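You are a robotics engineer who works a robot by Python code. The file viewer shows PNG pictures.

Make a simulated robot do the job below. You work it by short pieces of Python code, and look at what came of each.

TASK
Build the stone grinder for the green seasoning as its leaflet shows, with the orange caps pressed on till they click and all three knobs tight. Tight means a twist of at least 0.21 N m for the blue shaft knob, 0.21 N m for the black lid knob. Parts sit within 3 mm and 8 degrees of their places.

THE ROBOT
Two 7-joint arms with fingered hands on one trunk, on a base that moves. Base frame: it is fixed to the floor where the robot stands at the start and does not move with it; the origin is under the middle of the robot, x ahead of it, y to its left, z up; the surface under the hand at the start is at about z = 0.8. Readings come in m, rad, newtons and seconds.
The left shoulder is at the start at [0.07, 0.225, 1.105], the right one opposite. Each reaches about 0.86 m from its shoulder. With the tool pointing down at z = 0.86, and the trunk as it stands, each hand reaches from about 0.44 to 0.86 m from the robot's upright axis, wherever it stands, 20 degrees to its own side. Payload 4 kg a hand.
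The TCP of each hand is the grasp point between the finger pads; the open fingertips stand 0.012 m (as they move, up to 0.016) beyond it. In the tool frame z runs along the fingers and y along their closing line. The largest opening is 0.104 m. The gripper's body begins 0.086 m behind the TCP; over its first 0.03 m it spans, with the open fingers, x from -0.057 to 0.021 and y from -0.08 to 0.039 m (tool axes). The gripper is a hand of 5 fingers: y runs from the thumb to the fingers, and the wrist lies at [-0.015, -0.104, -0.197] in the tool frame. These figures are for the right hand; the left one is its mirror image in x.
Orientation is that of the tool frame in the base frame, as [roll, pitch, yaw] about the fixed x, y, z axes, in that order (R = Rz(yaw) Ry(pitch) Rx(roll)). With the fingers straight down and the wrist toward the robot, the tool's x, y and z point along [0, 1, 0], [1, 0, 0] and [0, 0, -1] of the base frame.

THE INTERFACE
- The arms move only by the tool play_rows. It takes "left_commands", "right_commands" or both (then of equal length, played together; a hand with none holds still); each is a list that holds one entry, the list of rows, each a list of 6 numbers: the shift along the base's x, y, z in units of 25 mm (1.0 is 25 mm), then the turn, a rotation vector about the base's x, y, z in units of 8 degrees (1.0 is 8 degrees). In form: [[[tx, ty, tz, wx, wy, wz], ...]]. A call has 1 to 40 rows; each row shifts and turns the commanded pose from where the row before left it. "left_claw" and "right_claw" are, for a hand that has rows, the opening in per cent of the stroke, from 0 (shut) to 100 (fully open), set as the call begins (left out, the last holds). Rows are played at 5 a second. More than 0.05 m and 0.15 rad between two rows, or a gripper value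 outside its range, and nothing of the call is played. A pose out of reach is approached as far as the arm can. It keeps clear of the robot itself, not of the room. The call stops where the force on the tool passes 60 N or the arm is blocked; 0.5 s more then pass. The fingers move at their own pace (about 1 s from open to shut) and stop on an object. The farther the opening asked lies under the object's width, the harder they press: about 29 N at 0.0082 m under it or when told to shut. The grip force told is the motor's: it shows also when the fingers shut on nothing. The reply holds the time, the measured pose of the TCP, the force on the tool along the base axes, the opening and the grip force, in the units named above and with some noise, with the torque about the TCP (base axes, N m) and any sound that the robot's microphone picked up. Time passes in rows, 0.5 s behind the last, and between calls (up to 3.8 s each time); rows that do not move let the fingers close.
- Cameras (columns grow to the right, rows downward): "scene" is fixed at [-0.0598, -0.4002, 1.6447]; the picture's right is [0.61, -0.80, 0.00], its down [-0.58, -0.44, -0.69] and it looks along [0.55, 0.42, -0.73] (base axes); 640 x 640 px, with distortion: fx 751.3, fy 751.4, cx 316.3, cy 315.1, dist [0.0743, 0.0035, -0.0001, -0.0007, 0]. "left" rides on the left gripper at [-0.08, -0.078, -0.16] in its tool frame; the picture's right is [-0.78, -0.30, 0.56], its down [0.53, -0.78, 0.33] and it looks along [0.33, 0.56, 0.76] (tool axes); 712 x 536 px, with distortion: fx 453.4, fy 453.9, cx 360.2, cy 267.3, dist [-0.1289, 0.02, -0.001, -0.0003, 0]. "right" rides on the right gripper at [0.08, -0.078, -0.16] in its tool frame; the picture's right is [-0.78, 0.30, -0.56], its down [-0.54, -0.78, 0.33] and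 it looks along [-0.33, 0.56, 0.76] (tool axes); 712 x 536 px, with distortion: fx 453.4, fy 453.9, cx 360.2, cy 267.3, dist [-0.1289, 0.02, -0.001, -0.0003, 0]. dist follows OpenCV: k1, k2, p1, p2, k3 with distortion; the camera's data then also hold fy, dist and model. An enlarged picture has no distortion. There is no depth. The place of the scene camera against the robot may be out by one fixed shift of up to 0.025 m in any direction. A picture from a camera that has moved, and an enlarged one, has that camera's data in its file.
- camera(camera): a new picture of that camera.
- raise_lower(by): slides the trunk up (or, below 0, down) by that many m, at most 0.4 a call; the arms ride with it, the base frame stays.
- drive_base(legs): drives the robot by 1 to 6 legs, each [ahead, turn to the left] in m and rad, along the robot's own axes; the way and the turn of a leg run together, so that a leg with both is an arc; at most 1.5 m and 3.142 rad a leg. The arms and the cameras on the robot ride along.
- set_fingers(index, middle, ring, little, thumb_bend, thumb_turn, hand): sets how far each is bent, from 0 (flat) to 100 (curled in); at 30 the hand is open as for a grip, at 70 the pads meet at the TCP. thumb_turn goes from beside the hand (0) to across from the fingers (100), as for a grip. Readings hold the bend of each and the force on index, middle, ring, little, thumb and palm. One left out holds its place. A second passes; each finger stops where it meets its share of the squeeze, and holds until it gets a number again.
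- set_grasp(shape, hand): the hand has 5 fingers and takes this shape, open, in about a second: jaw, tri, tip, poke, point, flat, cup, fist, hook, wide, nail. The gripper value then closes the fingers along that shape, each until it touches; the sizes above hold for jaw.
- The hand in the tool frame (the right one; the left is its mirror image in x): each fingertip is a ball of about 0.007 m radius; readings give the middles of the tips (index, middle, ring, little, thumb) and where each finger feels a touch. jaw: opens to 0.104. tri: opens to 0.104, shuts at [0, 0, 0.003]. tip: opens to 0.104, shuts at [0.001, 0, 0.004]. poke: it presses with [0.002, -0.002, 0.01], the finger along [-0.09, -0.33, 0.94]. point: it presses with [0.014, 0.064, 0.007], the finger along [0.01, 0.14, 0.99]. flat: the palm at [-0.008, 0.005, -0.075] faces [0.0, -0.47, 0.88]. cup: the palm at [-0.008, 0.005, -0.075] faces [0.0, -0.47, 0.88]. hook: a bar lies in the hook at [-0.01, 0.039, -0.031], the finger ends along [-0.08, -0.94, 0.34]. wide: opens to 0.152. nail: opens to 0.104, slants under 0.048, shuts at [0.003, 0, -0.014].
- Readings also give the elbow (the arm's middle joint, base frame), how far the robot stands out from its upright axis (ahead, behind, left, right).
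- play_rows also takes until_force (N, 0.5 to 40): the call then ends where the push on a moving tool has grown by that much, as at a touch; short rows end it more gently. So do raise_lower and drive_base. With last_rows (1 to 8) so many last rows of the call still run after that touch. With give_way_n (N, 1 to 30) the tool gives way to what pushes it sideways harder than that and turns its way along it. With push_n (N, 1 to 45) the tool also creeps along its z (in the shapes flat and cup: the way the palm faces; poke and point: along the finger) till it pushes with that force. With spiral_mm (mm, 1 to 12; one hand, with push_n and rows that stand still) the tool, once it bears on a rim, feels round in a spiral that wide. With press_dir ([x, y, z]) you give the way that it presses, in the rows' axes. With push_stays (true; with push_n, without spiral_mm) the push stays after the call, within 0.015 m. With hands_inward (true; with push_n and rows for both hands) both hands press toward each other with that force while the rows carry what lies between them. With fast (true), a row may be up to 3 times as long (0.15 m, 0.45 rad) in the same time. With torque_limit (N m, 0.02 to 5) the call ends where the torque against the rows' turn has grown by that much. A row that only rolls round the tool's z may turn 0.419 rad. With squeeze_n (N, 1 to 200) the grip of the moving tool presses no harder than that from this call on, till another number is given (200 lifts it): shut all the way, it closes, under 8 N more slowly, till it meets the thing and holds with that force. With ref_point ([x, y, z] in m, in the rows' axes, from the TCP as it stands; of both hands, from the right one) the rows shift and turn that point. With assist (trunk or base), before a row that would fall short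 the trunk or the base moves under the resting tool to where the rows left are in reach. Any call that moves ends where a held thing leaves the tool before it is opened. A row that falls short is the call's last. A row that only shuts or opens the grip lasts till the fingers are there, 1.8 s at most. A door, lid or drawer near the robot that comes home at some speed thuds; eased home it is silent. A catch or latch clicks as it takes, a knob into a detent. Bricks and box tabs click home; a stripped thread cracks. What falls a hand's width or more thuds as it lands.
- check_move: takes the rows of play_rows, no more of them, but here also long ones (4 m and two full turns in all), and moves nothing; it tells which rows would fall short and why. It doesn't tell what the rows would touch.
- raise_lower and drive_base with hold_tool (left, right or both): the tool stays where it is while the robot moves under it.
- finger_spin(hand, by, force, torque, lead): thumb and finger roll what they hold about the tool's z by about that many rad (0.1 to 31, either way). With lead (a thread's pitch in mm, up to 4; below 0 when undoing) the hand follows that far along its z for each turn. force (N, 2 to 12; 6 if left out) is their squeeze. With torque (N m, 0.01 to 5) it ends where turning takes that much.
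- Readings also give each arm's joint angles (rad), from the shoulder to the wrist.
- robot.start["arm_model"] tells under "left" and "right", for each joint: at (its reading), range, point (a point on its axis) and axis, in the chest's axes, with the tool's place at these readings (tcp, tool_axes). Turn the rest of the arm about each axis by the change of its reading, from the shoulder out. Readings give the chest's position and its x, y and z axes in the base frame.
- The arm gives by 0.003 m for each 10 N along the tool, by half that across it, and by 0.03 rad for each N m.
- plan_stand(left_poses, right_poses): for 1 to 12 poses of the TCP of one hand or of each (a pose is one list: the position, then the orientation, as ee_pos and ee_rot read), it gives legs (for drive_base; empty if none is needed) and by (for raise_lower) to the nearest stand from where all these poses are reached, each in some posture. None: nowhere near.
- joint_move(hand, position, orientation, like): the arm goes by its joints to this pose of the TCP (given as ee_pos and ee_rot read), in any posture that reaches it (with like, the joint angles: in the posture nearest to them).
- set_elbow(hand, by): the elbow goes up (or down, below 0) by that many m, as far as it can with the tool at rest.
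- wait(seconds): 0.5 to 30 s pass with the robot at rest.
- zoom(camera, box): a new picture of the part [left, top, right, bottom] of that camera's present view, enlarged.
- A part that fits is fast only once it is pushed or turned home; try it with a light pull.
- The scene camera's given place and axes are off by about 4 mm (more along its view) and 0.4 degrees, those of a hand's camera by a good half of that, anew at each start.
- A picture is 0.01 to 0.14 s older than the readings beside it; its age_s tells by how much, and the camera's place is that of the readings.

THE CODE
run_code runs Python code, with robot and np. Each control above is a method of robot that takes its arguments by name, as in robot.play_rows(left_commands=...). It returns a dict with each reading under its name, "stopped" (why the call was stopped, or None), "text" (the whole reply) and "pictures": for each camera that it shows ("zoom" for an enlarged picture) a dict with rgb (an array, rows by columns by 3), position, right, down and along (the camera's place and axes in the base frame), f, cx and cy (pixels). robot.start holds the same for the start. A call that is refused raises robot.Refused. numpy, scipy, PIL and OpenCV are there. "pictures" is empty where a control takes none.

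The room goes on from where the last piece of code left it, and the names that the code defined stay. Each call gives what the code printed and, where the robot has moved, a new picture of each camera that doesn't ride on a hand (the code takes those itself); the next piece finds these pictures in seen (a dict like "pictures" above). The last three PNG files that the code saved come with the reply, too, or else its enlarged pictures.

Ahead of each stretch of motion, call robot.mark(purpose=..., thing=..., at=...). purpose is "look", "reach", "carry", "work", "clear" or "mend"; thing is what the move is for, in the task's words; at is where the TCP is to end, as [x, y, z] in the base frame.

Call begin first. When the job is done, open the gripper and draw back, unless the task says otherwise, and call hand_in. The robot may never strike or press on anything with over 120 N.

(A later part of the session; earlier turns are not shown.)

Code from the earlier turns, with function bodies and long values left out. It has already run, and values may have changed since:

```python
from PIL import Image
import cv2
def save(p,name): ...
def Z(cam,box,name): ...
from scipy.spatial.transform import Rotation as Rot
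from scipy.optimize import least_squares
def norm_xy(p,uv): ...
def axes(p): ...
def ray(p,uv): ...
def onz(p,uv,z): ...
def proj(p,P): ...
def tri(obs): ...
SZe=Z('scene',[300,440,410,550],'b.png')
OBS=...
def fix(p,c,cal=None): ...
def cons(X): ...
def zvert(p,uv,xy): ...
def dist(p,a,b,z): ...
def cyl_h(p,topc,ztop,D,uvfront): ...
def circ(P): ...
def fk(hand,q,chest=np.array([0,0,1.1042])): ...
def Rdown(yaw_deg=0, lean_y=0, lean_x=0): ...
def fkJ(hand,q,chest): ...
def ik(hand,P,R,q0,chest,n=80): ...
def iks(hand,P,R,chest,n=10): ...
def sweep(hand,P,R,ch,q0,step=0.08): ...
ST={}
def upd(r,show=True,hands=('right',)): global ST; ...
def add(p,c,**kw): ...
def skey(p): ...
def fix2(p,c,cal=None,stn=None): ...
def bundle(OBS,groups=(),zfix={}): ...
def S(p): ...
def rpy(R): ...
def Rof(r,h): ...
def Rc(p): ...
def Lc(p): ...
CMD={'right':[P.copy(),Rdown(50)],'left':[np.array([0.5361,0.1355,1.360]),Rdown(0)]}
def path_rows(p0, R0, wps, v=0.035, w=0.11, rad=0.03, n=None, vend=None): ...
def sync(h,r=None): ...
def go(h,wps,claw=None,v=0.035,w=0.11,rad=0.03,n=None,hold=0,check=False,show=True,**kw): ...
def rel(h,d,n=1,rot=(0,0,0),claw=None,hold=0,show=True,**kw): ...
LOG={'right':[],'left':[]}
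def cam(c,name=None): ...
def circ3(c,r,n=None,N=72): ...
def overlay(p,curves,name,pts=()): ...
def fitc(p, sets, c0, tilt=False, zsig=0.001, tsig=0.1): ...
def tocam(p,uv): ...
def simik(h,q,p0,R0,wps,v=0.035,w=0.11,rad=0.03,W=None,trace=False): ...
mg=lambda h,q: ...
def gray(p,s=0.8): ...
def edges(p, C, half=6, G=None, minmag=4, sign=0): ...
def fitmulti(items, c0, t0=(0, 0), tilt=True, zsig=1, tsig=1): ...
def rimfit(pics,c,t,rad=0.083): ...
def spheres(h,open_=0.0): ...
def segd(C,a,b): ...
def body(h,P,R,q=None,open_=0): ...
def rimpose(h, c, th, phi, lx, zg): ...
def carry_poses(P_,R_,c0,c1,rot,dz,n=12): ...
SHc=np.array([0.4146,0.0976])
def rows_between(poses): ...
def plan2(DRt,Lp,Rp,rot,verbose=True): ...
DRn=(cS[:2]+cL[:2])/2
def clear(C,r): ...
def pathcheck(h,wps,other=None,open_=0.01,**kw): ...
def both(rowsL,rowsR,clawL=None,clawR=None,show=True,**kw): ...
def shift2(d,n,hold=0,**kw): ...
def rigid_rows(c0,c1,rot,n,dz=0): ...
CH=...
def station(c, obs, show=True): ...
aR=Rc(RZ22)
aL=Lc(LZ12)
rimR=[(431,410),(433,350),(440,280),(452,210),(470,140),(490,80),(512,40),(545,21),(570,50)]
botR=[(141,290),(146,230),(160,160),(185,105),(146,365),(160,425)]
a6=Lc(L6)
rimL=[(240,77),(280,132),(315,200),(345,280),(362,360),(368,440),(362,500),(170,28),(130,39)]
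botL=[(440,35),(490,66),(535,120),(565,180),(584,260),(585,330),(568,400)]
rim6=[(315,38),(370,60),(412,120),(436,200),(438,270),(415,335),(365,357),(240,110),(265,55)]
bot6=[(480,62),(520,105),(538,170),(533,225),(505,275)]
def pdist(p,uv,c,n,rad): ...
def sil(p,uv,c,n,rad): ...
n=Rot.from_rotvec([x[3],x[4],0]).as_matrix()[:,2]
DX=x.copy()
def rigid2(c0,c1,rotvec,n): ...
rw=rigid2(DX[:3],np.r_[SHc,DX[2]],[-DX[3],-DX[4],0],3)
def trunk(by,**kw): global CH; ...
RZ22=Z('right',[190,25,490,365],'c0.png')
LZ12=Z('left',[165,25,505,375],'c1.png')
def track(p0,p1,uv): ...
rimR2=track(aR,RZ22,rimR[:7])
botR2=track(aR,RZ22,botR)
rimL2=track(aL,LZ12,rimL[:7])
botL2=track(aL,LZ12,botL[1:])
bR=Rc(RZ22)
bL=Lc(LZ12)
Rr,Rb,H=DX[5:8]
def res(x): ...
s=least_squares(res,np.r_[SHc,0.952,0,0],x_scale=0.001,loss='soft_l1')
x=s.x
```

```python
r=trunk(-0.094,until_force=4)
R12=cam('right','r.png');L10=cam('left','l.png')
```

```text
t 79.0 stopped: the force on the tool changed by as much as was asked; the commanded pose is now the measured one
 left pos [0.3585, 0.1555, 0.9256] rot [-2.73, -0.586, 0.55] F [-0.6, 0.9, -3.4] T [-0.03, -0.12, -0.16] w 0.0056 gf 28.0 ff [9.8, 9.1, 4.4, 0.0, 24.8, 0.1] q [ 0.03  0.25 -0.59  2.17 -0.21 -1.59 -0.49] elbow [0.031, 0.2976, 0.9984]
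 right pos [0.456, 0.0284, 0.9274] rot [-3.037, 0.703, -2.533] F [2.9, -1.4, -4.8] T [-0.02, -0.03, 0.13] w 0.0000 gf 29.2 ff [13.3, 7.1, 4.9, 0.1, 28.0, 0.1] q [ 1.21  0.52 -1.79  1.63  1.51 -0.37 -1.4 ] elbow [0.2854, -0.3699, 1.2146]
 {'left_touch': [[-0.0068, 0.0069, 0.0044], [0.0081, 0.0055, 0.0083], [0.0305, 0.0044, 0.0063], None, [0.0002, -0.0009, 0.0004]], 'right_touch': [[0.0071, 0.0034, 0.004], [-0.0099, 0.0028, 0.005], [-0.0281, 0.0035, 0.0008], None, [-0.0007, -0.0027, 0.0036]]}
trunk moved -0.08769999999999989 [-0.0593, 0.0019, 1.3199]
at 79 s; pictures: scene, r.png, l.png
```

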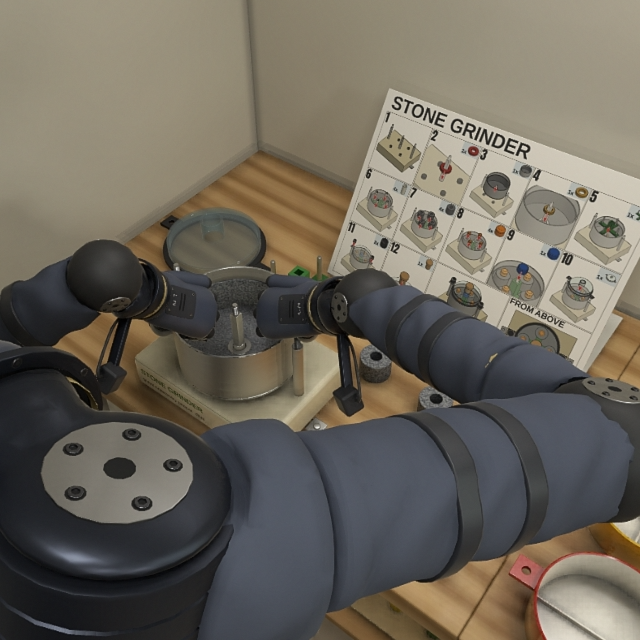

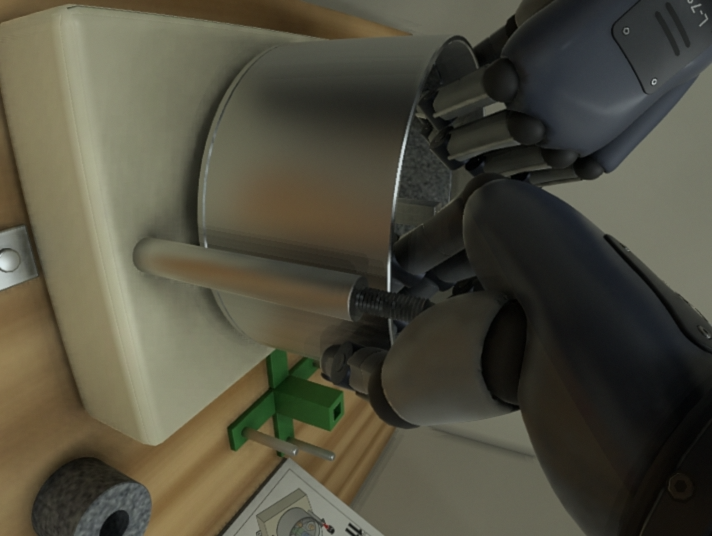

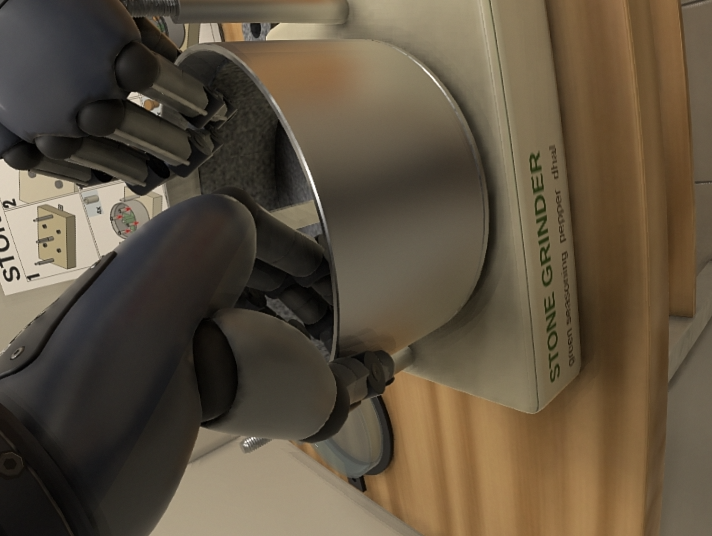

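```python
sync('left');sync('right')
r=shift2([0,0,-0.002],1,hold=1)
robot.mark(purpose='clear',thing='drum',at=[0.33,-0.177,0.87])
r=shift2([0,0,0],2,clawL=20,clawR=20,show=False)
rowsL,_,_=path_rows(*CMD['left'],[(CMD['left'][0]+[0,0,0.075],None)],v=0.025)
r=both(rowsL,rowsL)
PARK=(np.array([0.565,0.27,1.03]),Rdown(-80))
sw=sweep('left',*PARK,CH,np.array([1.1,0.5,-1.0,1.0,1.5,-1.0,-0.8]));print([(x[0].round(2).tolist(),x[2].round(2).tolist(),round(x[1],2)) for x in sw[::6]])
wL=[(np.array([0.42,0.23,1.06]),Rdown(-55)),PARK]
print(pathcheck('left',wL))
wR=[(np.array([0.42,-0.06,1.02]),Rdown(90)),(np.array([0.3285,-0.1772,0.90]),Rdown(45))]
print(pathcheck('right',wR))
SZt=Z('scene',[150,250,330,430],'a.png')
```

```text
t 79.6 stopped: None
 left pos [0.3584, 0.155, 0.9255] rot [-2.73, -0.588, 0.551] F [-1.0, 1.5, -0.9] T [0.02, -0.12, -0.18] w 0.0056 gf 28.5 ff [9.4, 9.1, 5.1, 0.0, 25.1, 0.0] q [ 0.03  0.25 -0.59  2.17 -0.22 -1.59 -0.49] elbow [0.0329, 0.292, 0.9959]
 right pos [0.455, 0.0293, 0.926] rot [-3.037, 0.704, -2.533] F [1.7, -0.3, -3.2] T [-0.06, 0.0, 0.15] w 0.0000 gf 29.0 ff [14.0, 7.3, 4.9, 0.0, 28.0, 0.0] q [ 1.21  0.52 -1.79  1.63  1.51 -0.37 -1.4 ] elbow [0.2851, -0.3728, 1.2114]
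 {'left_touch': [[-0.0069, 0.0068, 0.0043], [0.0089, 0.0059, 0.0085], [0.0304, 0.005, 0.0056], None, [0.0003, -0.0011, 0.0001]], 'right_touch': [[0.0075, 0.0034, 0.0043], [-0.0098, 0.0027, 0.0053], [-0.0277, 0.0038, 0.001], None, [-0.001, -0.0029, 0.0026]], "left joints allow a turn about the tool's z of": [2.094, -1.396], "right joints allow a turn about the tool's z of": [1.745, -2.269]}
t 83.3 stopped: None
 left pos [0.358, 0.1555, 0.9978] rot [-2.732, -0.589, 0.555] F [0.1, -0.1, -0.3] T [-0.02, 0.01, 0.03] w 0.0223 gf 0.1 ff [0.0, 0.0, 0.1, 0.0, 0.0, 0.0] q [ 0.16  0.22 -0.59  2.3  -0.16 -1.85 -0.54] elbow [0.0795, 0.2847, 1.0011]
 right pos [0.4554, 0.0296, 0.9985] rot [-3.042, 0.703, -2.539] F [0.3, -0.8, -0.6] T [0.0, 0.01, -0.02] w 0.0230 gf 0.1 ff [0.1, 0.1, 0.2, 0.0, 0.0, 0.0] q [ 1.33  0.57 -1.74  1.77  1.49 -0.48 -1.26] elbow [0.2884, -0.3876, 1.2467]
 {"left joints allow a turn about the tool's z of": [0.349, -1.745], "right joints allow a turn about the tool's z of": [1.92, -2.269]}
[([1.15, 0.7, -1.01, 1.01, 1.75, -1.39, -1.22], [0.25, 0.42, 1.22], np.float64(0.62)), ([1.02, 0.6, -0.67, 1.01, 1.5, -1.53, -1.21], [0.26, 0.4, 1.18], np.float64(0.47)), ([0.93, 0.47, -0.35, 1.01, 1.22, -1.69, -1.25], [0.26, 0.37, 1.16], np.float64(0.32)), ([0.9, 0.32, -0.05, 1.01, 0.92, -1.83, -1.33], [0.27, 0.33, 1.14], np.float64(0.18)), ([0.91, 0.17, 0.24, 1.01, 0.61, -1.94, -1.45], [0.28, 0.29, 1.14], np.float64(0.07)), ([1.15, 0.7, -1.01, 1.01, 1.75, -1.39, -1.22], [0.25, 0.42, 1.22], np.float64(0.62)), ([1.31, 0.74, -1.36, 1.01, 2.0, -1.25, -1.27], [0.26, 0.43, 1.25], np.float64(0.75)), ([1.47, 0.75, -1.7, 1.01, 2.26, -1.14, -1.34], [0.26, 0.44, 1.29], np.float64(0.6)), ([1.63, 0.71, -2.04, 1.01, 2.53, -1.06, -1.45], [0.27, 0.43, 1.32], np.float64(0.33)), ([1.76, 0.64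, -2.35, 1.01, 2.83, -1.0, -1.58], [0.28, 0.41, 1.35], np.float64(0.03))]
({'wall': 0.042, 'pL': 0.057, 'pR': 0.115, 'sh': 0.091, 'margin': 0.0, 'err': -0.004}, array([ 0.9 ,  0.29,  0.01,  1.01,  0.86, -1.85, -1.35]), array([0.27 , 0.321, 1.137]), 14)
({'wall': 0.396, 'pL': 0.172, 'pR': 0.04, 'sh': 0.096, 'margin': 0.36, 'err': -0.0006}, array([ 1.01,  1.13, -1.74,  2.15,  0.53, -0.6 ,  0.67]), array([ 0.143, -0.515,  1.23 ]), 18)
at 83 s; pictures: scene, a.png
```

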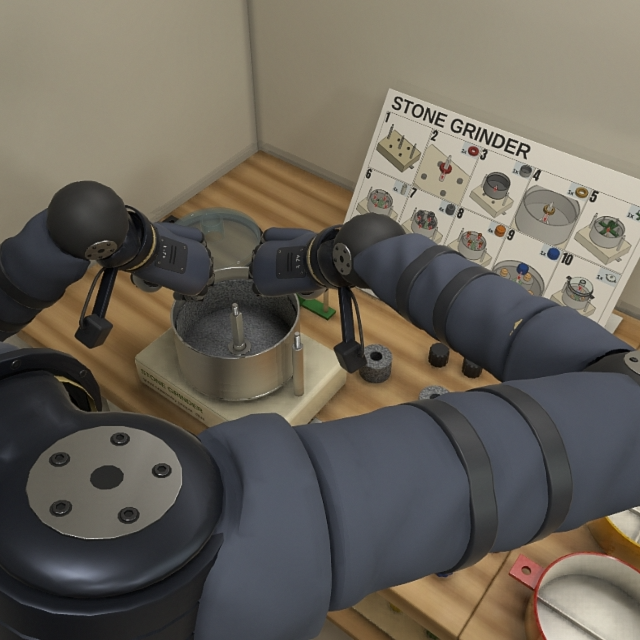

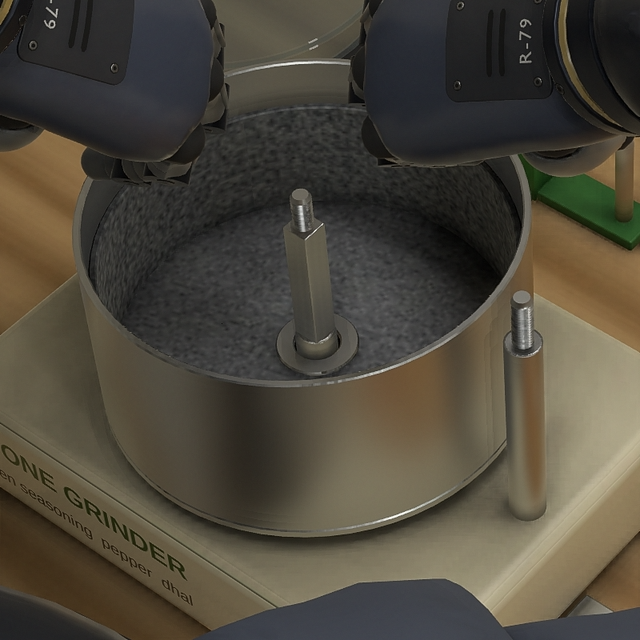

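```python
def go2(wL,wR,clawL=None,clawR=None,v=0.035,**kw):
    n=max(len(path_rows(*CMD['left'],wL,v)[0]),len(path_rows(*CMD['right'],wR,v)[0]))
    return both(path_rows(*CMD['left'],wL,v,n=n)[0],path_rows(*CMD['right'],wR,v,n=n)[0],clawL,clawR,**kw)
def mix(Ra,Rb,s): return Rot.from_rotvec(s*Rot.from_matrix(Rb@Ra.T).as_rotvec()).as_matrix()@Ra
PARK=(np.array([0.57,0.265,1.005]),Rdown(-78))
wL=[(np.array([0.45,0.235,1.012]),mix(CMD['left'][1],PARK[1],0.45)),PARK]
print(pathcheck('left',wL))
BR=onz(S(SZe),(394,528),0.8075);print(BR)
wR=[(np.array([0.43,-0.07,1.01]),mix(CMD['right'][1],Rdown(55),0.35)),(np.r_[BR[:2],0.885],Rdown(55))]
print(pathcheck('right',wR))
robot.mark(purpose='reach',thing='brass ring',at=[0.328,-0.177,0.812])
r=go2(wL,wR)
r=upd(robot.set_grasp(shape='tri',hand='right'),False)
R13=cam('right','r.png');L11=cam('left','l.png');RZ23=Z('right',[200,290,400,440],'a.png')
```

```text
({'wall': 0.047, 'pL': 0.032, 'pR': 0.114, 'sh': 0.087, 'margin': 0.16, 'err': -0.0008}, array([ 0.87,  0.3 , -0.03,  0.98,  0.89, -1.77, -1.34]), array([0.265, 0.322, 1.13 ]), 11)
[ 0.3293 -0.1766  0.8075]
({'wall': 0.4, 'pL': 0.175, 'pR': 0.042, 'sh': 0.099, 'margin': 0.43, 'err': -0.0001}, array([ 0.89,  1.11, -1.61,  2.07,  0.81, -0.53,  0.23]), array([ 0.137, -0.512,  1.214]), 15)
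t 86.8 stopped: None
 left pos [0.5694, 0.265, 1.0053] rot [-3.139, 0.001, 0.209] F [-0.3, 0.4, 0.8] T [-0.02, 0.02, 0.02] w 0.0223 gf 0.1 ff [0.1, 0.0, 0.0, 0.1, 0.0, 0.0] q [ 0.87  0.31 -0.06  0.98  0.91 -1.76 -1.33] elbow [0.2627, 0.3251, 1.1317]
 right pos [0.3292, -0.1764, 0.8838] rot [-3.14, -0.002, 2.535] F [0.1, -1.1, -0.1] T [0.0, 0.01, 0.01] w 0.0230 gf 0.0 ff [0.1, 0.1, 0.0, 0.0, 0.0, 0.1] q [ 0.88  1.11 -1.6   2.06  0.81 -0.54  0.22] elbow [0.1356, -0.509, 1.2138]
 {"left joints allow a turn about the tool's z of": [0.524, -3.665], "right joints allow a turn about the tool's z of": [2.443, -0.175]}
at 88 s; pictures: scene, r.png, l.png, a.png
```

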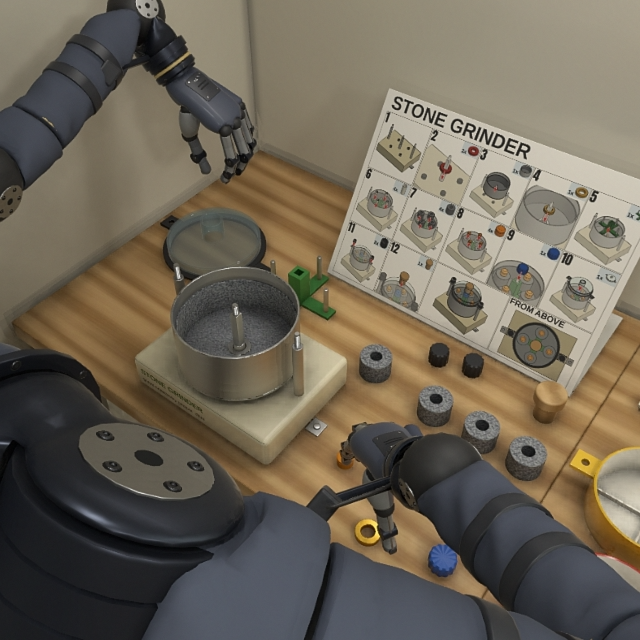

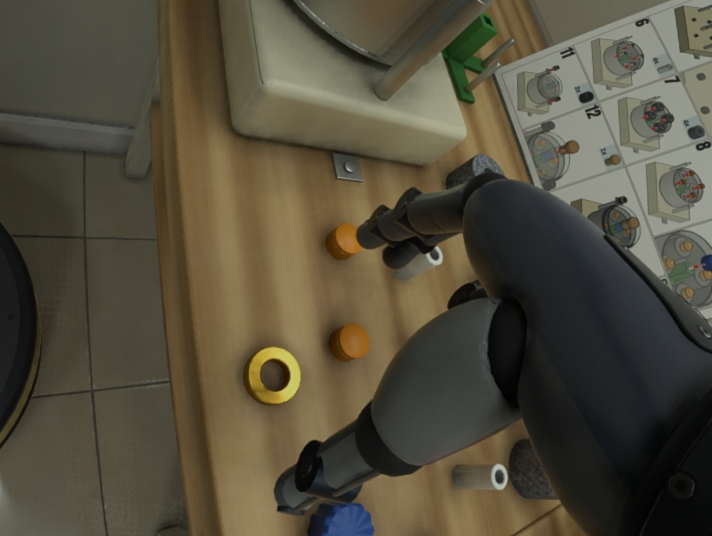

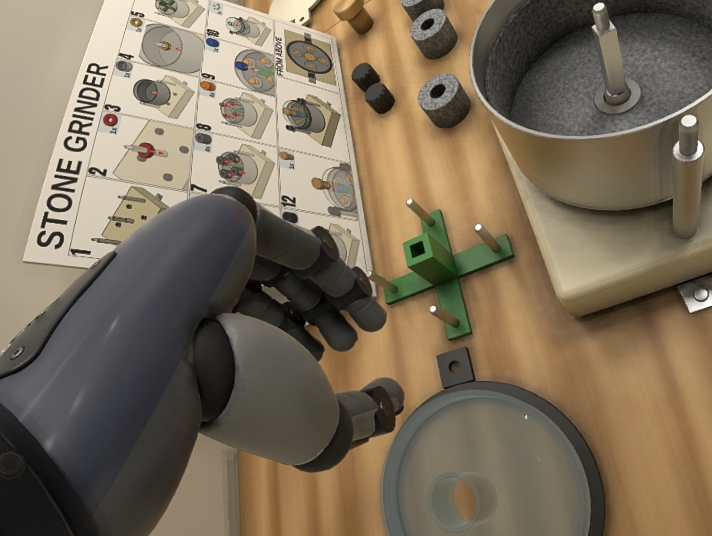

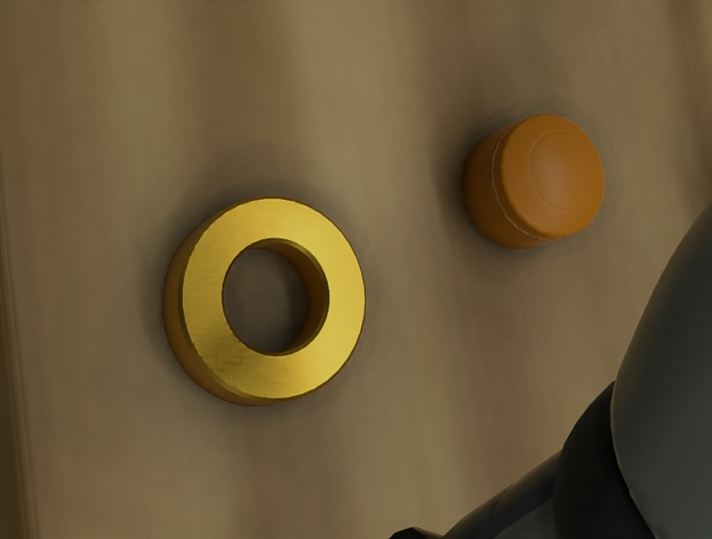

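```python
add(RZ23,'R',brass=(275,297),cap2=(556,167));add(SZe,'S',cap2=(487,292))
print(tri([(fix2(p,c),u) for p,u,c in OBS['brass']]),tri([(fix2(p,c),u) for p,u,c in OBS['cap2']]))
B=onz(Rc(RZ23),(275,297),0.808);print(B)
Rg=Rdown(55)
r=go('right',[(np.r_[B[:2],0.83]+Rg@[0,0.0005,0],Rg)],claw=46,v=0.016,hold=1)
print(r['right_fingertips'])
R14=cam('right');RZ24=Z('right',[240,260,440,440],'a.png')
LZ13=Z('left',[555,0,712,150],'b.png');LZ14=Z('left',[360,180,530,390],'c.png')
```

```text
(array([ 0.3301, -0.1763,  0.8058]), [0.21, 0.21]) (array([ 0.386 , -0.1616,  0.8098]), [0.04, 0.04])
[ 0.3289 -0.1765  0.808 ]
t 89.4 stopped: None
 right pos [0.3293, -0.1745, 0.8287] rot [-3.14, 0.0, 2.535] F [0.6, -0.7, 0.1] T [0.02, -0.03, -0.02] w 0.0467 gf 0.0 ff [0.0, 0.1, 0.0, 0.0, 0.0, 0.1] q [ 0.79  1.02 -1.63  1.91  0.72 -0.43  0.24] elbow [0.1462, -0.4983, 1.186]
 {"right joints allow a turn about the tool's z of": [2.618, -0.175]}
[[0.0085, 0.0301, 0.0036], [-0.0092, 0.0306, 0.0048], [-0.0256, -0.0073, -0.0561], [-0.0361, -0.0077, -0.0615], [-0.0005, -0.0307, 0.0029]]
at 89 s; pictures: scene, a.png, b.png, c.png
```

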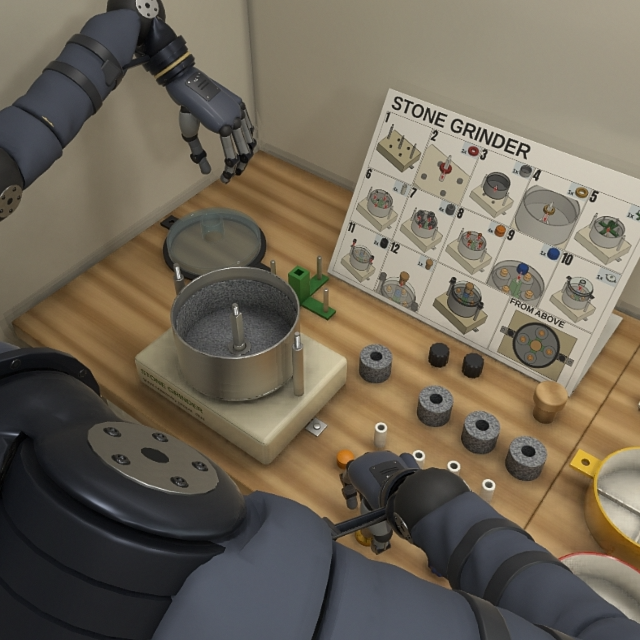

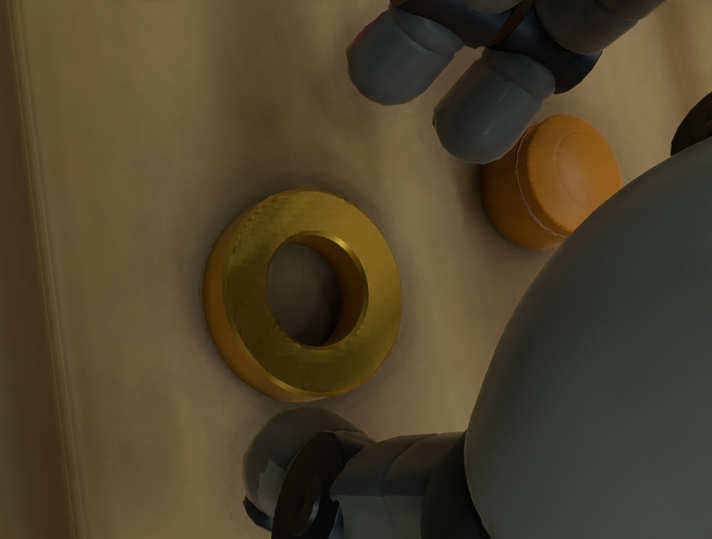

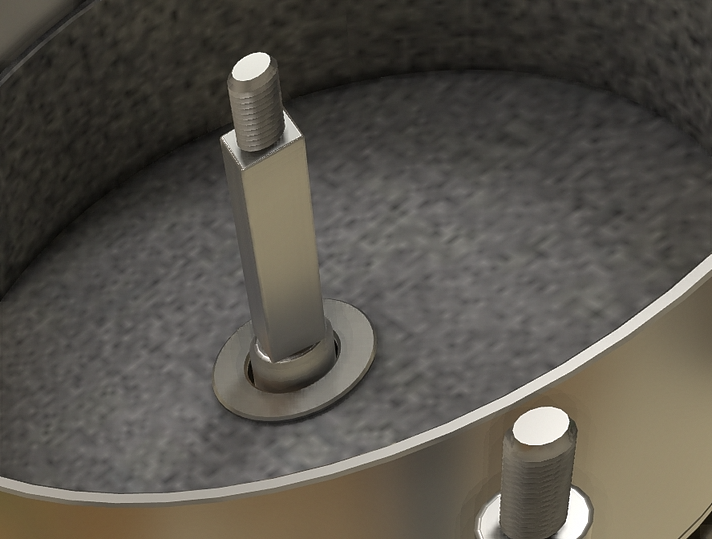

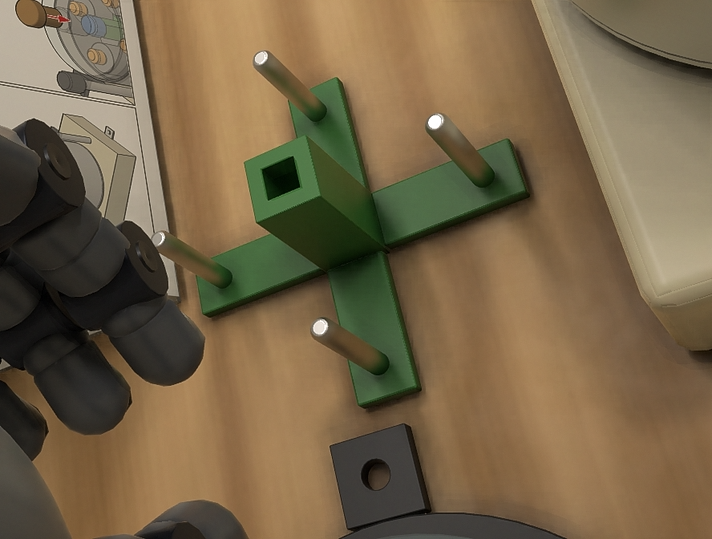

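```python
def CT(h):
    pos=np.mean([x[1] for x in LOG[h]],0); U,_,Vt=np.linalg.svd(np.mean([x[2] for x in LOG[h]],0)); return pos,U@Vt
for h in LOG: print(h,len(LOG[h]),CT(h)[0],np.std([x[1] for x in LOG[h]],0))
def intool(p,h):
    # the same picture, with the calibrated camera given in the tool frame
    pos,A=CT(h); q=dict(p); q['position']=pos; q['right'],q['down'],q['along']=A[:,0],A[:,1],A[:,2]
    return fix(q,'R' if h=='right' else 'L')
zT=CMD['right'][0][2]-0.808
bt=onz(intool(RZ24,'right'),(317,290),zT);print('ring in tool',bt,onz(Rc(RZ24),(317,290),0.808))
d=CMD['right'][1]@np.r_[bt[:2]*0.7,0]
r=rel('right',[d[0],d[1],-0.022],n=7,until_force=2.5)
r=rel('right',[0,0,0.0003],n=1,claw=0,hold=4,squeeze_n=7)
print(r['right_fingertips'])
R15=cam('right');RZ25=Z('right',[260,280,420,420],'a.png')
```

```text
right 12 [ 0.0816 -0.078  -0.1601] [0.001  0.0014 0.0008]
left 14 [-0.0804 -0.0765 -0.1594] [0.001  0.0006 0.0006]
ring in tool [-0.002  -0.0001  0.022 ] [ 0.3296 -0.1771  0.808 ]
t 91.4 stopped: stopped in row 7 (right hand): the force on the tool changed by as much as was asked; the commanded pose now lies on the row's line, as far along as the tool got
 right pos [0.3303, -0.1755, 0.8124] rot [-3.14, 0.0, 2.535] F [-0.1, -0.1, -0.6] T [0.02, -0.05, -0.02] w 0.0475 gf 0.1 ff [0.0, 0.0, 0.0, 0.1, 0.0, 0.1] q [ 0.76  1.   -1.62  1.86  0.7  -0.41  0.24] elbow [0.1453, -0.4903, 1.1768]
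 {"right joints allow a turn about the tool's z of": [2.793, -0.175], 'stopped in row 7 (right hand)': "the force on the tool changed by as much as was asked; the commanded pose now lies on the row's line, as far along as the tool got"}
t 93.7 stopped: None
 right pos [0.3295, -0.1757, 0.8144] rot [-3.14, 0.0, 2.535] F [0.3, -0.4, 2.7] T [0.01, -0.04, -0.01] w 0.0249 gf 6.8 ff [1.1, 2.7, 0.0, 0.0, 4.3, 0.1] q [ 0.77  1.   -1.63  1.86  0.7  -0.41  0.24] elbow [0.1429, -0.4931, 1.1794]
 {'right_mean force': [-0.17, -0.15, 1.43], 'right_touch': [[0.0061, 0.0121, 0.0055], [-0.0063, 0.0122, 0.006], None, None, [0.0005, -0.0173, 0.006]], "right joints allow a turn about the tool's z of": [2.793, -0.175]}
[[0.0087, 0.0174, 0.0034], [-0.0086, 0.0169, 0.0042], [-0.0251, -0.0069, -0.0615], [-0.0362, -0.007, -0.0683], [-0.0003, -0.0229, 0.003]]
at 94 s; pictures: scene, a.png
```

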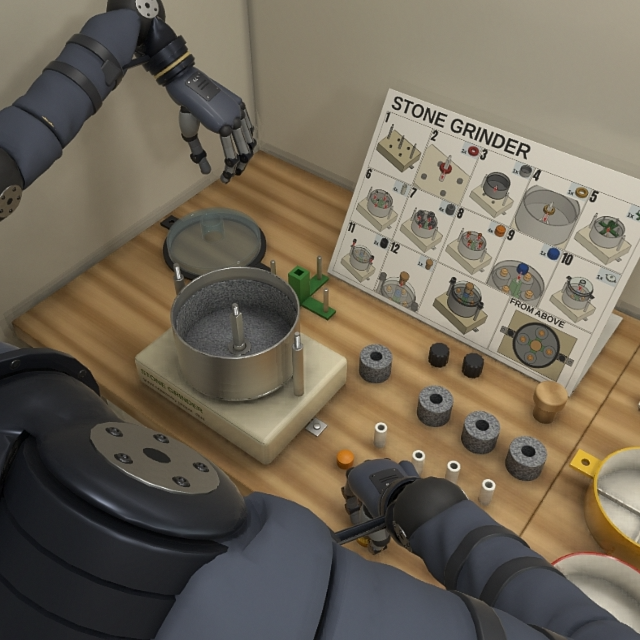

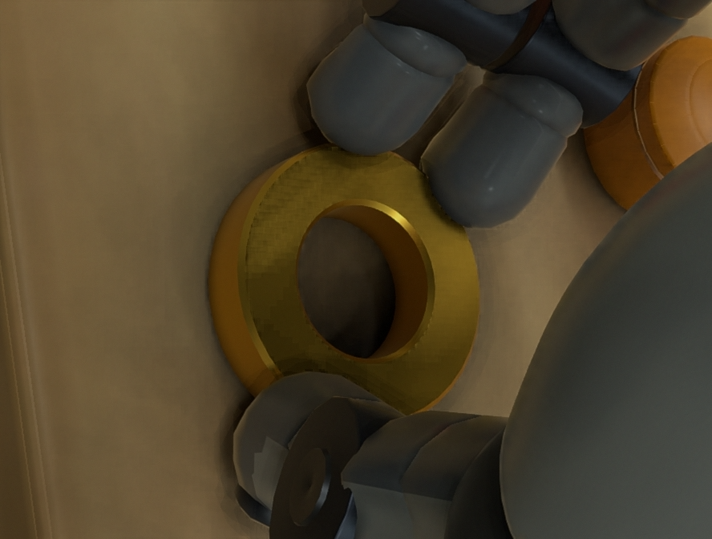

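```python
r=rel('right',[0,0,-0.0018],n=1,hold=1)
robot.mark(purpose='carry',thing='brass ring',at=[0.414,0.098,0.895])
p0=CMD['right'][0];Rp=Rdown(45)
tgt=np.r_[SHc,0.978]-Rp@np.array([0.0,-0.0018,0])
w=[(p0+[0,0,0.04],None),([0.335,-0.13,0.985],Rdown(52)),([0.38,0.02,1.005],Rdown(47)),(tgt,Rp)]
print(pathcheck('right',w,v=0.03))
r=go('right',w,v=0.03,rad=0.04)
print(r['right_fingertips'])
R16=cam('right','r.png');RZ26=Z('right',[260,280,420,420],'a.png');LZ15=Z('left',[555,0,712,150],'b.png')
```

```text
t 94.6 stopped: None
 right pos [0.3301, -0.1757, 0.8121] rot [-3.14, 0.0, 2.535] F [-0.1, -2.1, 6.0] T [-0.05, 0.0, 0.01] w 0.0244 gf 6.8 ff [1.9, 4.0, 0.1, 0.0, 7.0, 0.1] q [ 0.76  1.   -1.62  1.86  0.7  -0.4   0.24] elbow [0.1475, -0.4934, 1.1762]
 {'right_touch': [[0.0062, 0.0117, 0.0043], [-0.0058, 0.0129, 0.0055], None, None, [0.0002, -0.0179, 0.0049]], "right joints allow a turn about the tool's z of": [2.793, -0.175]}
({'wall': 0.318, 'pL': 0.097, 'pR': 0.041, 'sh': 0.012, 'margin': 0.25, 'err': -0.0002}, array([ 1.08,  0.26, -1.46,  1.75,  0.68, -1.13,  0.75]), array([ 0.297, -0.291,  1.167]), 17)
t 95.9 stopped: stopped in row 4 (right hand): the held thing left the tool; the commanded pose is now the measured one
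 right pos [0.3317, -0.1728, 0.8469] rot [-3.141, 0.0, 2.535] F [-0.8, 0.1, -0.5] T [-0.03, 0.02, 0.0] w 0.0036 gf 0.0 ff [0.0, 0.0, 0.0, 0.0, 0.1, 0.0] q [ 0.81  1.04 -1.6   1.96  0.74 -0.48  0.24] elbow [0.1448, -0.5025, 1.1932]
 {"right joints allow a turn about the tool's z of": [2.094, -0.175], 'stopped in row 4 (right hand)': 'the held thing left the tool; the commanded pose is now the measured one'}
[[0.0085, 0.0093, 0.0053], [-0.0098, 0.0071, 0.0034], [-0.0251, -0.007, -0.0555], [-0.0365, -0.0074, -0.0617], [-0.0002, -0.0125, 0.0031]]
at 96 s; pictures: scene, r.png, a.png, b.png
```

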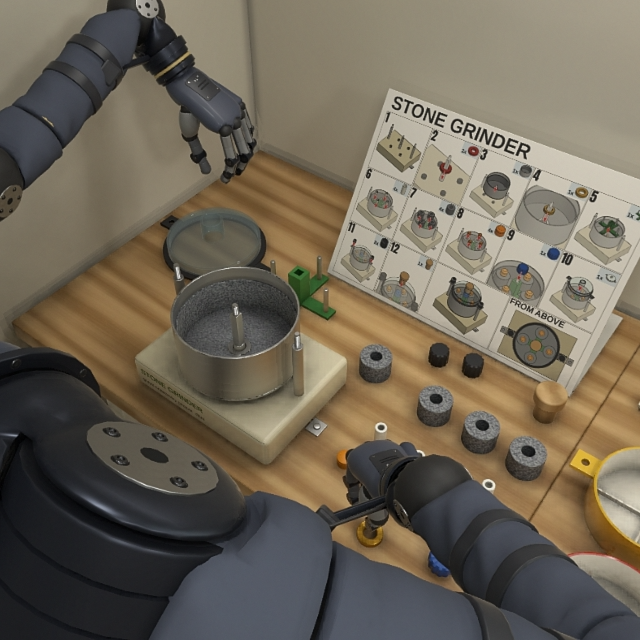

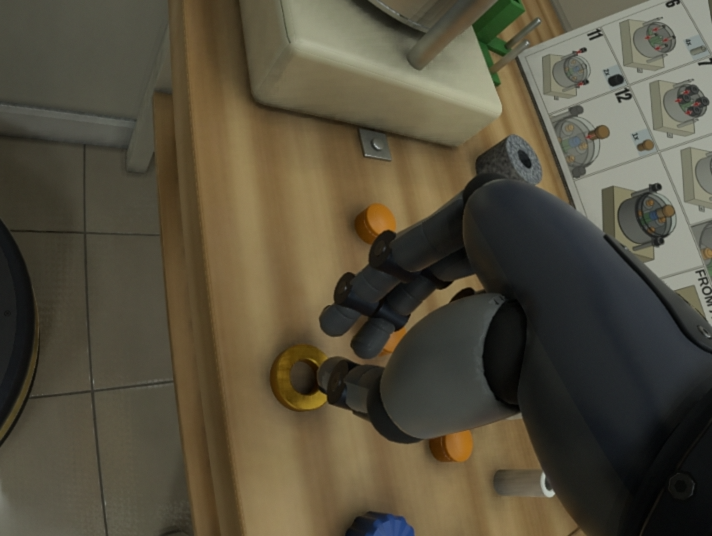

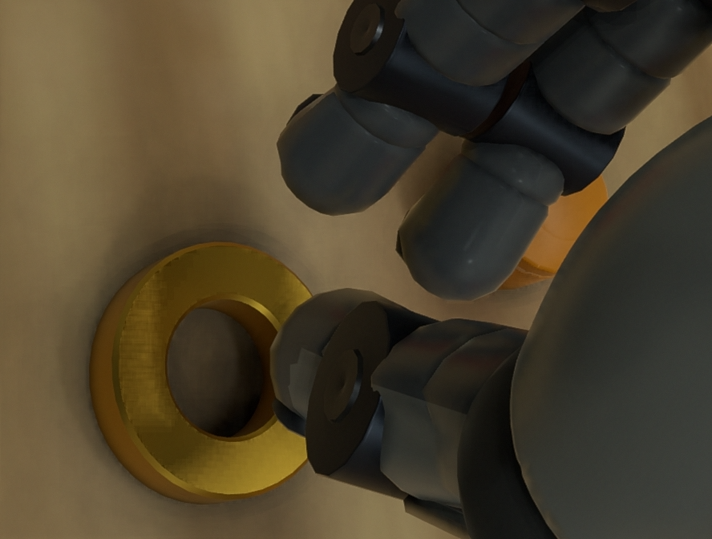

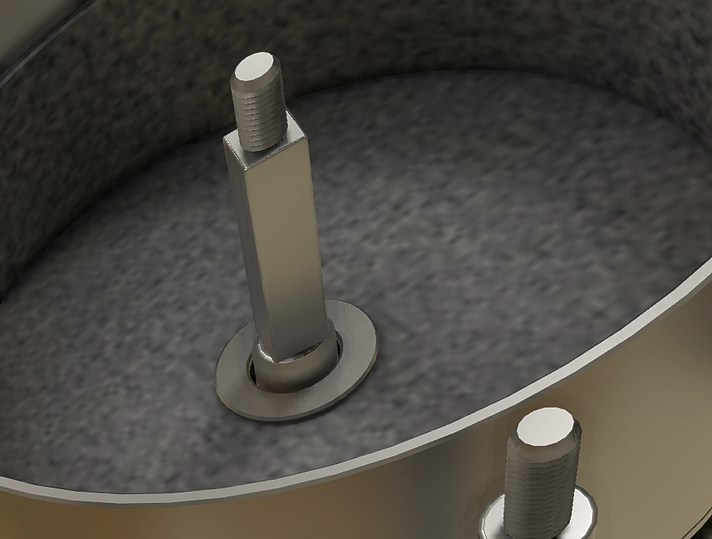

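```python
robot.mark(purpose='mend',thing='brass ring',at=[0.329,-0.177,0.80])
B=onz(Rc(RZ26),(228,366),0.807);print(B)
r=upd(robot.set_grasp(shape='nail',hand='right'));print(r['right_fingertips'],r['right_bend'])
r=go('right',[(np.r_[B[:2],0.828]-CMD['right'][1]@[0.003,0,0],None)],claw=41,v=0.005,hold=1)
print(r['right_fingertips'],r['right_bend'])
R17=cam('right','r.png');RZ27=Z('right',[240,260,440,440],'a.png')
```

```text
[ 0.3304 -0.1801  0.807 ]
t 96.8 stopped: None
 right pos [0.3306, -0.1724, 0.8472] rot [-3.14, 0.002, 2.534] F [-0.4, -0.3, -0.1] T [0.0, -0.02, 0.01] w 0.0945 gf 0.0 ff [0.1, 0.0, 0.0, 0.0, 0.0, 0.0] q [ 0.81  1.04 -1.6   1.96  0.74 -0.48  0.24] elbow [0.1395, -0.5011, 1.1923]
[[0.0009, 0.0534, 0.0035], [-0.0091, -0.0053, -0.0461], [-0.0251, -0.007, -0.0555], [-0.0365, -0.0074, -0.0617], [-0.0001, -0.0571, 0.0021]] [33.0, 92.0, 95.0, 96.0, 34.0, 98.0]
t 98.9 stopped: None
 right pos [0.3322, -0.1806, 0.8301] rot [-3.14, 0.0, 2.534] F [0.0, 0.1, 0.4] T [0.01, 0.02, 0.03] w 0.0427 gf 0.1 ff [0.0, 0.0, 0.1, 0.0, 0.1, 0.1] q [ 0.79  1.04 -1.62  1.9   0.75 -0.42  0.21] elbow [0.1419, -0.4983, 1.1901]
 {"right joints allow a turn about the tool's z of": [2.618, -0.175]}
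[[0.0015, 0.0286, -0.0133], [-0.0082, -0.0044, -0.0471], [-0.0251, -0.007, -0.0555], [-0.0357, -0.009, -0.062], [0.0012, -0.0289, -0.0156]] [63.0, 93.0, 95.0, 96.0, 41.0, 100.0]
at 99 s; pictures: scene, r.png, a.png
```

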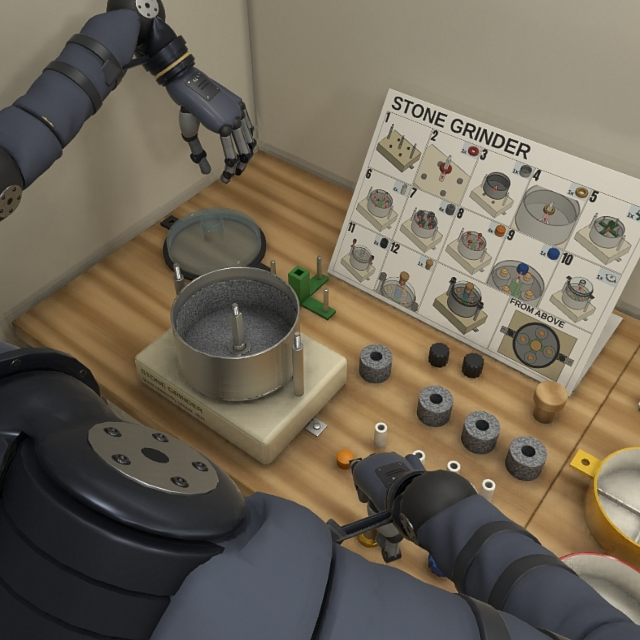

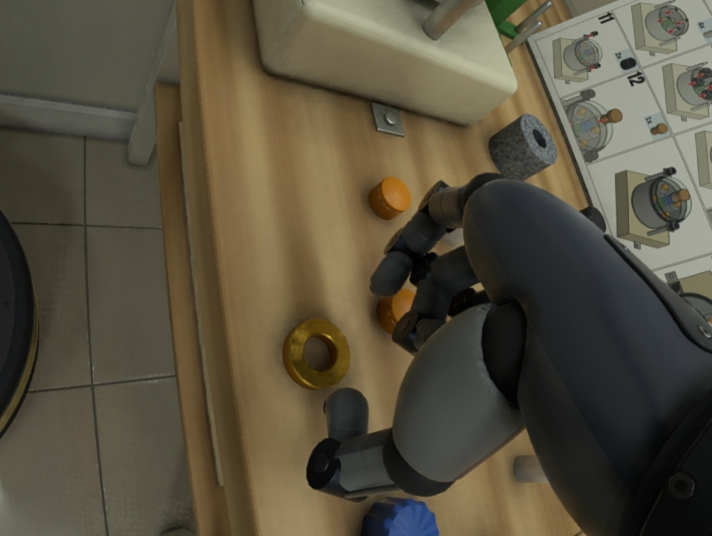

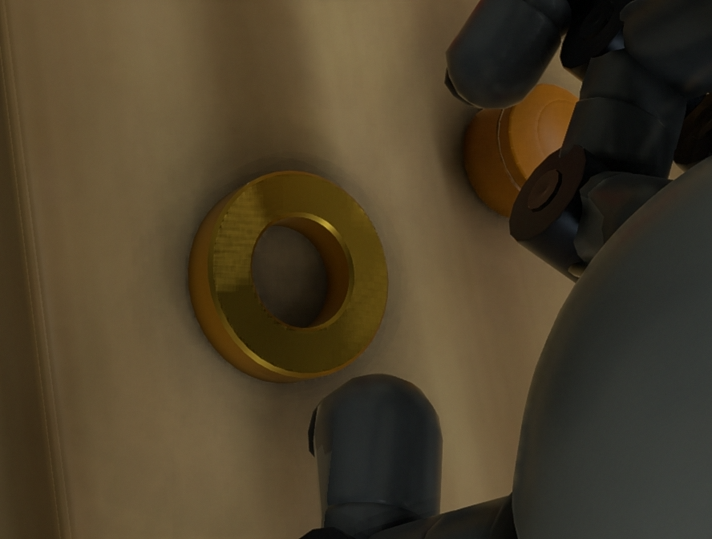

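```python
zT=0.8295-0.807
bt=onz(intool(RZ27,'right'),(302,269),zT);print('ring in tool',bt,onz(Rc(RZ27),(302,269),0.807))
d=CMD['right'][1]@np.r_[bt[0]-0.0015,bt[1],0]
r=go('right',[(CMD['right'][0]+[d[0],d[1],-0.028],None)],v=0.012,show=False)
r=rel('right',[0,0,-0.012],n=4,until_force=2.5)
print(r['right_fingertips'])
r=rel('right',[0,0,0],n=5,claw=0,squeeze_n=5,push_n=3)
print(r['right_fingertips'])
R18=cam('right');RZ28=Z('right',[280,260,460,440],'a.png')
```

```text
ring in tool [0.0014 0.0016 0.0225] [ 0.3313 -0.1804  0.807 ]
t 101.7 stopped: stopped in row 4 (right hand): the force on the tool changed by as much as was asked; the commanded pose now lies on the row's line, as far along as the tool got
 right pos [0.333, -0.1793, 0.7928] rot [-3.141, 0.0, 2.534] F [0.8, -0.2, -0.5] T [0.05, -0.04, 0.02] w 0.0422 gf 0.1 ff [0.7, 0.0, 0.1, 0.0, 0.1, 0.0] q [ 0.74  0.97 -1.62  1.79  0.72 -0.36  0.2 ] elbow [0.1464, -0.4883, 1.1686]
 {'right_touch': [[0.0048, 0.025, -0.0055], None, None, None, None], "right joints allow a turn about the tool's z of": [2.793, -0.175], 'stopped in row 4 (right hand)': "the force on the tool changed by as much as was asked; the commanded pose now lies on the row's line, as far along as the tool got"}
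[[0.0015, 0.0286, -0.0133], [-0.0082, -0.0044, -0.0471], [-0.0251, -0.007, -0.0547], [-0.0357, -0.009, -0.062], [0.0015, -0.0299, -0.015]]
t 104.1 stopped: None
 right pos [0.3334, -0.1805, 0.7926] rot [-3.141, 0.0, 2.534] F [-0.1, -0.4, 2.8] T [0.02, 0.03, 0.02] w 0.0267 gf 4.7 ff [7.9, 0.0, 0.1, 0.0, 7.3, 0.0] q [ 0.73  0.97 -1.62  1.79  0.72 -0.36  0.2 ] elbow [0.1468, -0.4866, 1.1711]
 {'right_mean force': [-0.28, -0.7, 3.1], 'right_touch': [[0.0045, 0.0151, -0.0118], None, None, None, [0.003, -0.0179, -0.0146]], "right joints allow a turn about the tool's z of": [2.793, -0.175]}
[[0.003, 0.0197, -0.0142], [-0.0091, -0.0031, -0.0571], [-0.025, -0.0061, -0.0633], [-0.036, -0.0053, -0.0697], [0.0022, -0.0224, -0.0155]]
at 104 s; pictures: scene, a.png
```

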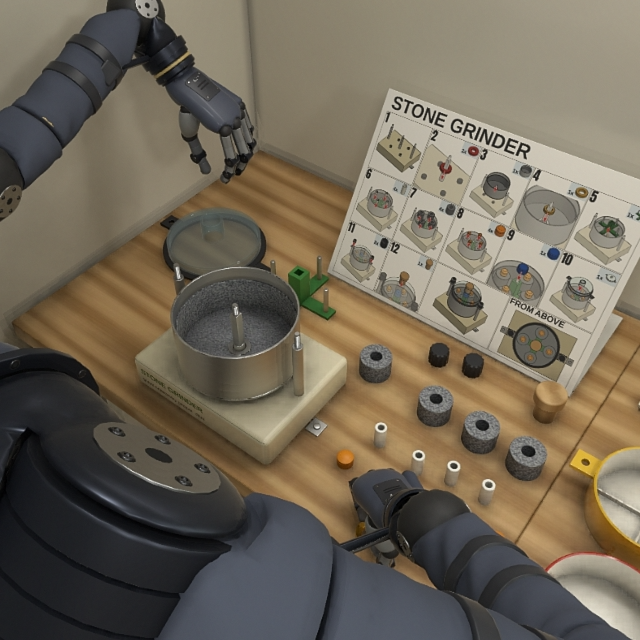

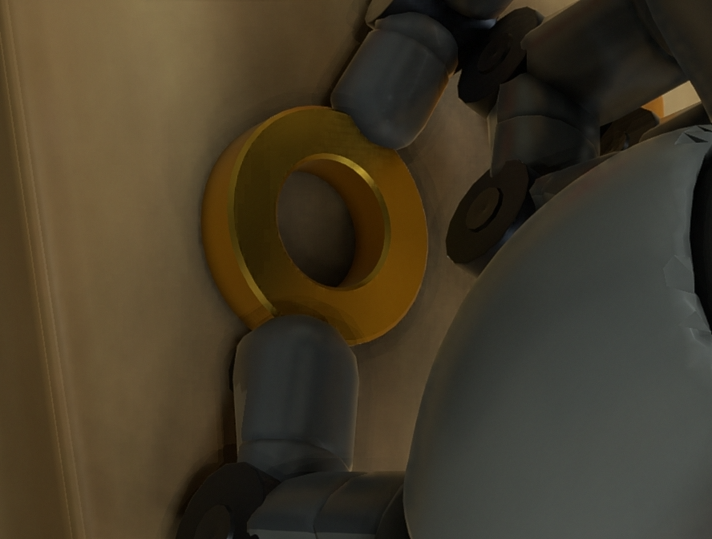

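```python
robot.mark(purpose='carry',thing='brass ring',at=[0.414,0.098,0.925])
p0=CMD['right'][0];Rp=Rdown(45)
tgt=np.r_[SHc,0.959]-Rp@np.array([0.003,-0.0015,0])
rows1=[[0,0,0.008/0.025,0,0,0]]*3
rows2,pe,Re=path_rows(p0+[0,0,0.024],CMD['right'][1],[([0.335,-0.14,0.965],Rdown(52)),([0.375,0.02,0.99],Rdown(47)),(tgt,Rp)],v=0.028,rad=0.04)
r=upd(robot.play_rows(right_commands=[rows1+rows2]))
if r['stopped']: sync('right')
else: CMD['right']=[pe,Re]
print(r['right_fingertips'])
R19=cam('right','r.png');RZ29=Z('right',[280,260,460,440],'a.png');LZ15=Z('left',[520,0,712,150],'b.png')
```

```text
t 108.7 stopped: None
 right pos [0.4167, 0.0971, 0.9583] rot [-3.141, -0.001, 2.352] F [0.6, -0.3, 1.1] T [0.0, -0.01, 0.02] w 0.0264 gf 2.7 ff [3.6, 0.1, 0.0, 0.0, 3.5, 0.0] q [ 1.    0.25 -1.43  1.71  0.62 -1.11  0.7 ] elbow [0.2846, -0.2872, 1.1472]
 {'right_touch': [[0.003, 0.0146, -0.0139], None, None, None, [0.0031, -0.0169, -0.0133]], "right joints allow a turn about the tool's z of": [1.396, -2.269]}
[[0.0025, 0.0197, -0.0147], [-0.0087, -0.0033, -0.0537], [-0.0253, -0.0059, -0.061], [-0.0366, -0.0073, -0.067], [0.0018, -0.0228, -0.0149]]
at 109 s; pictures: scene, r.png, a.png, b.png
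```

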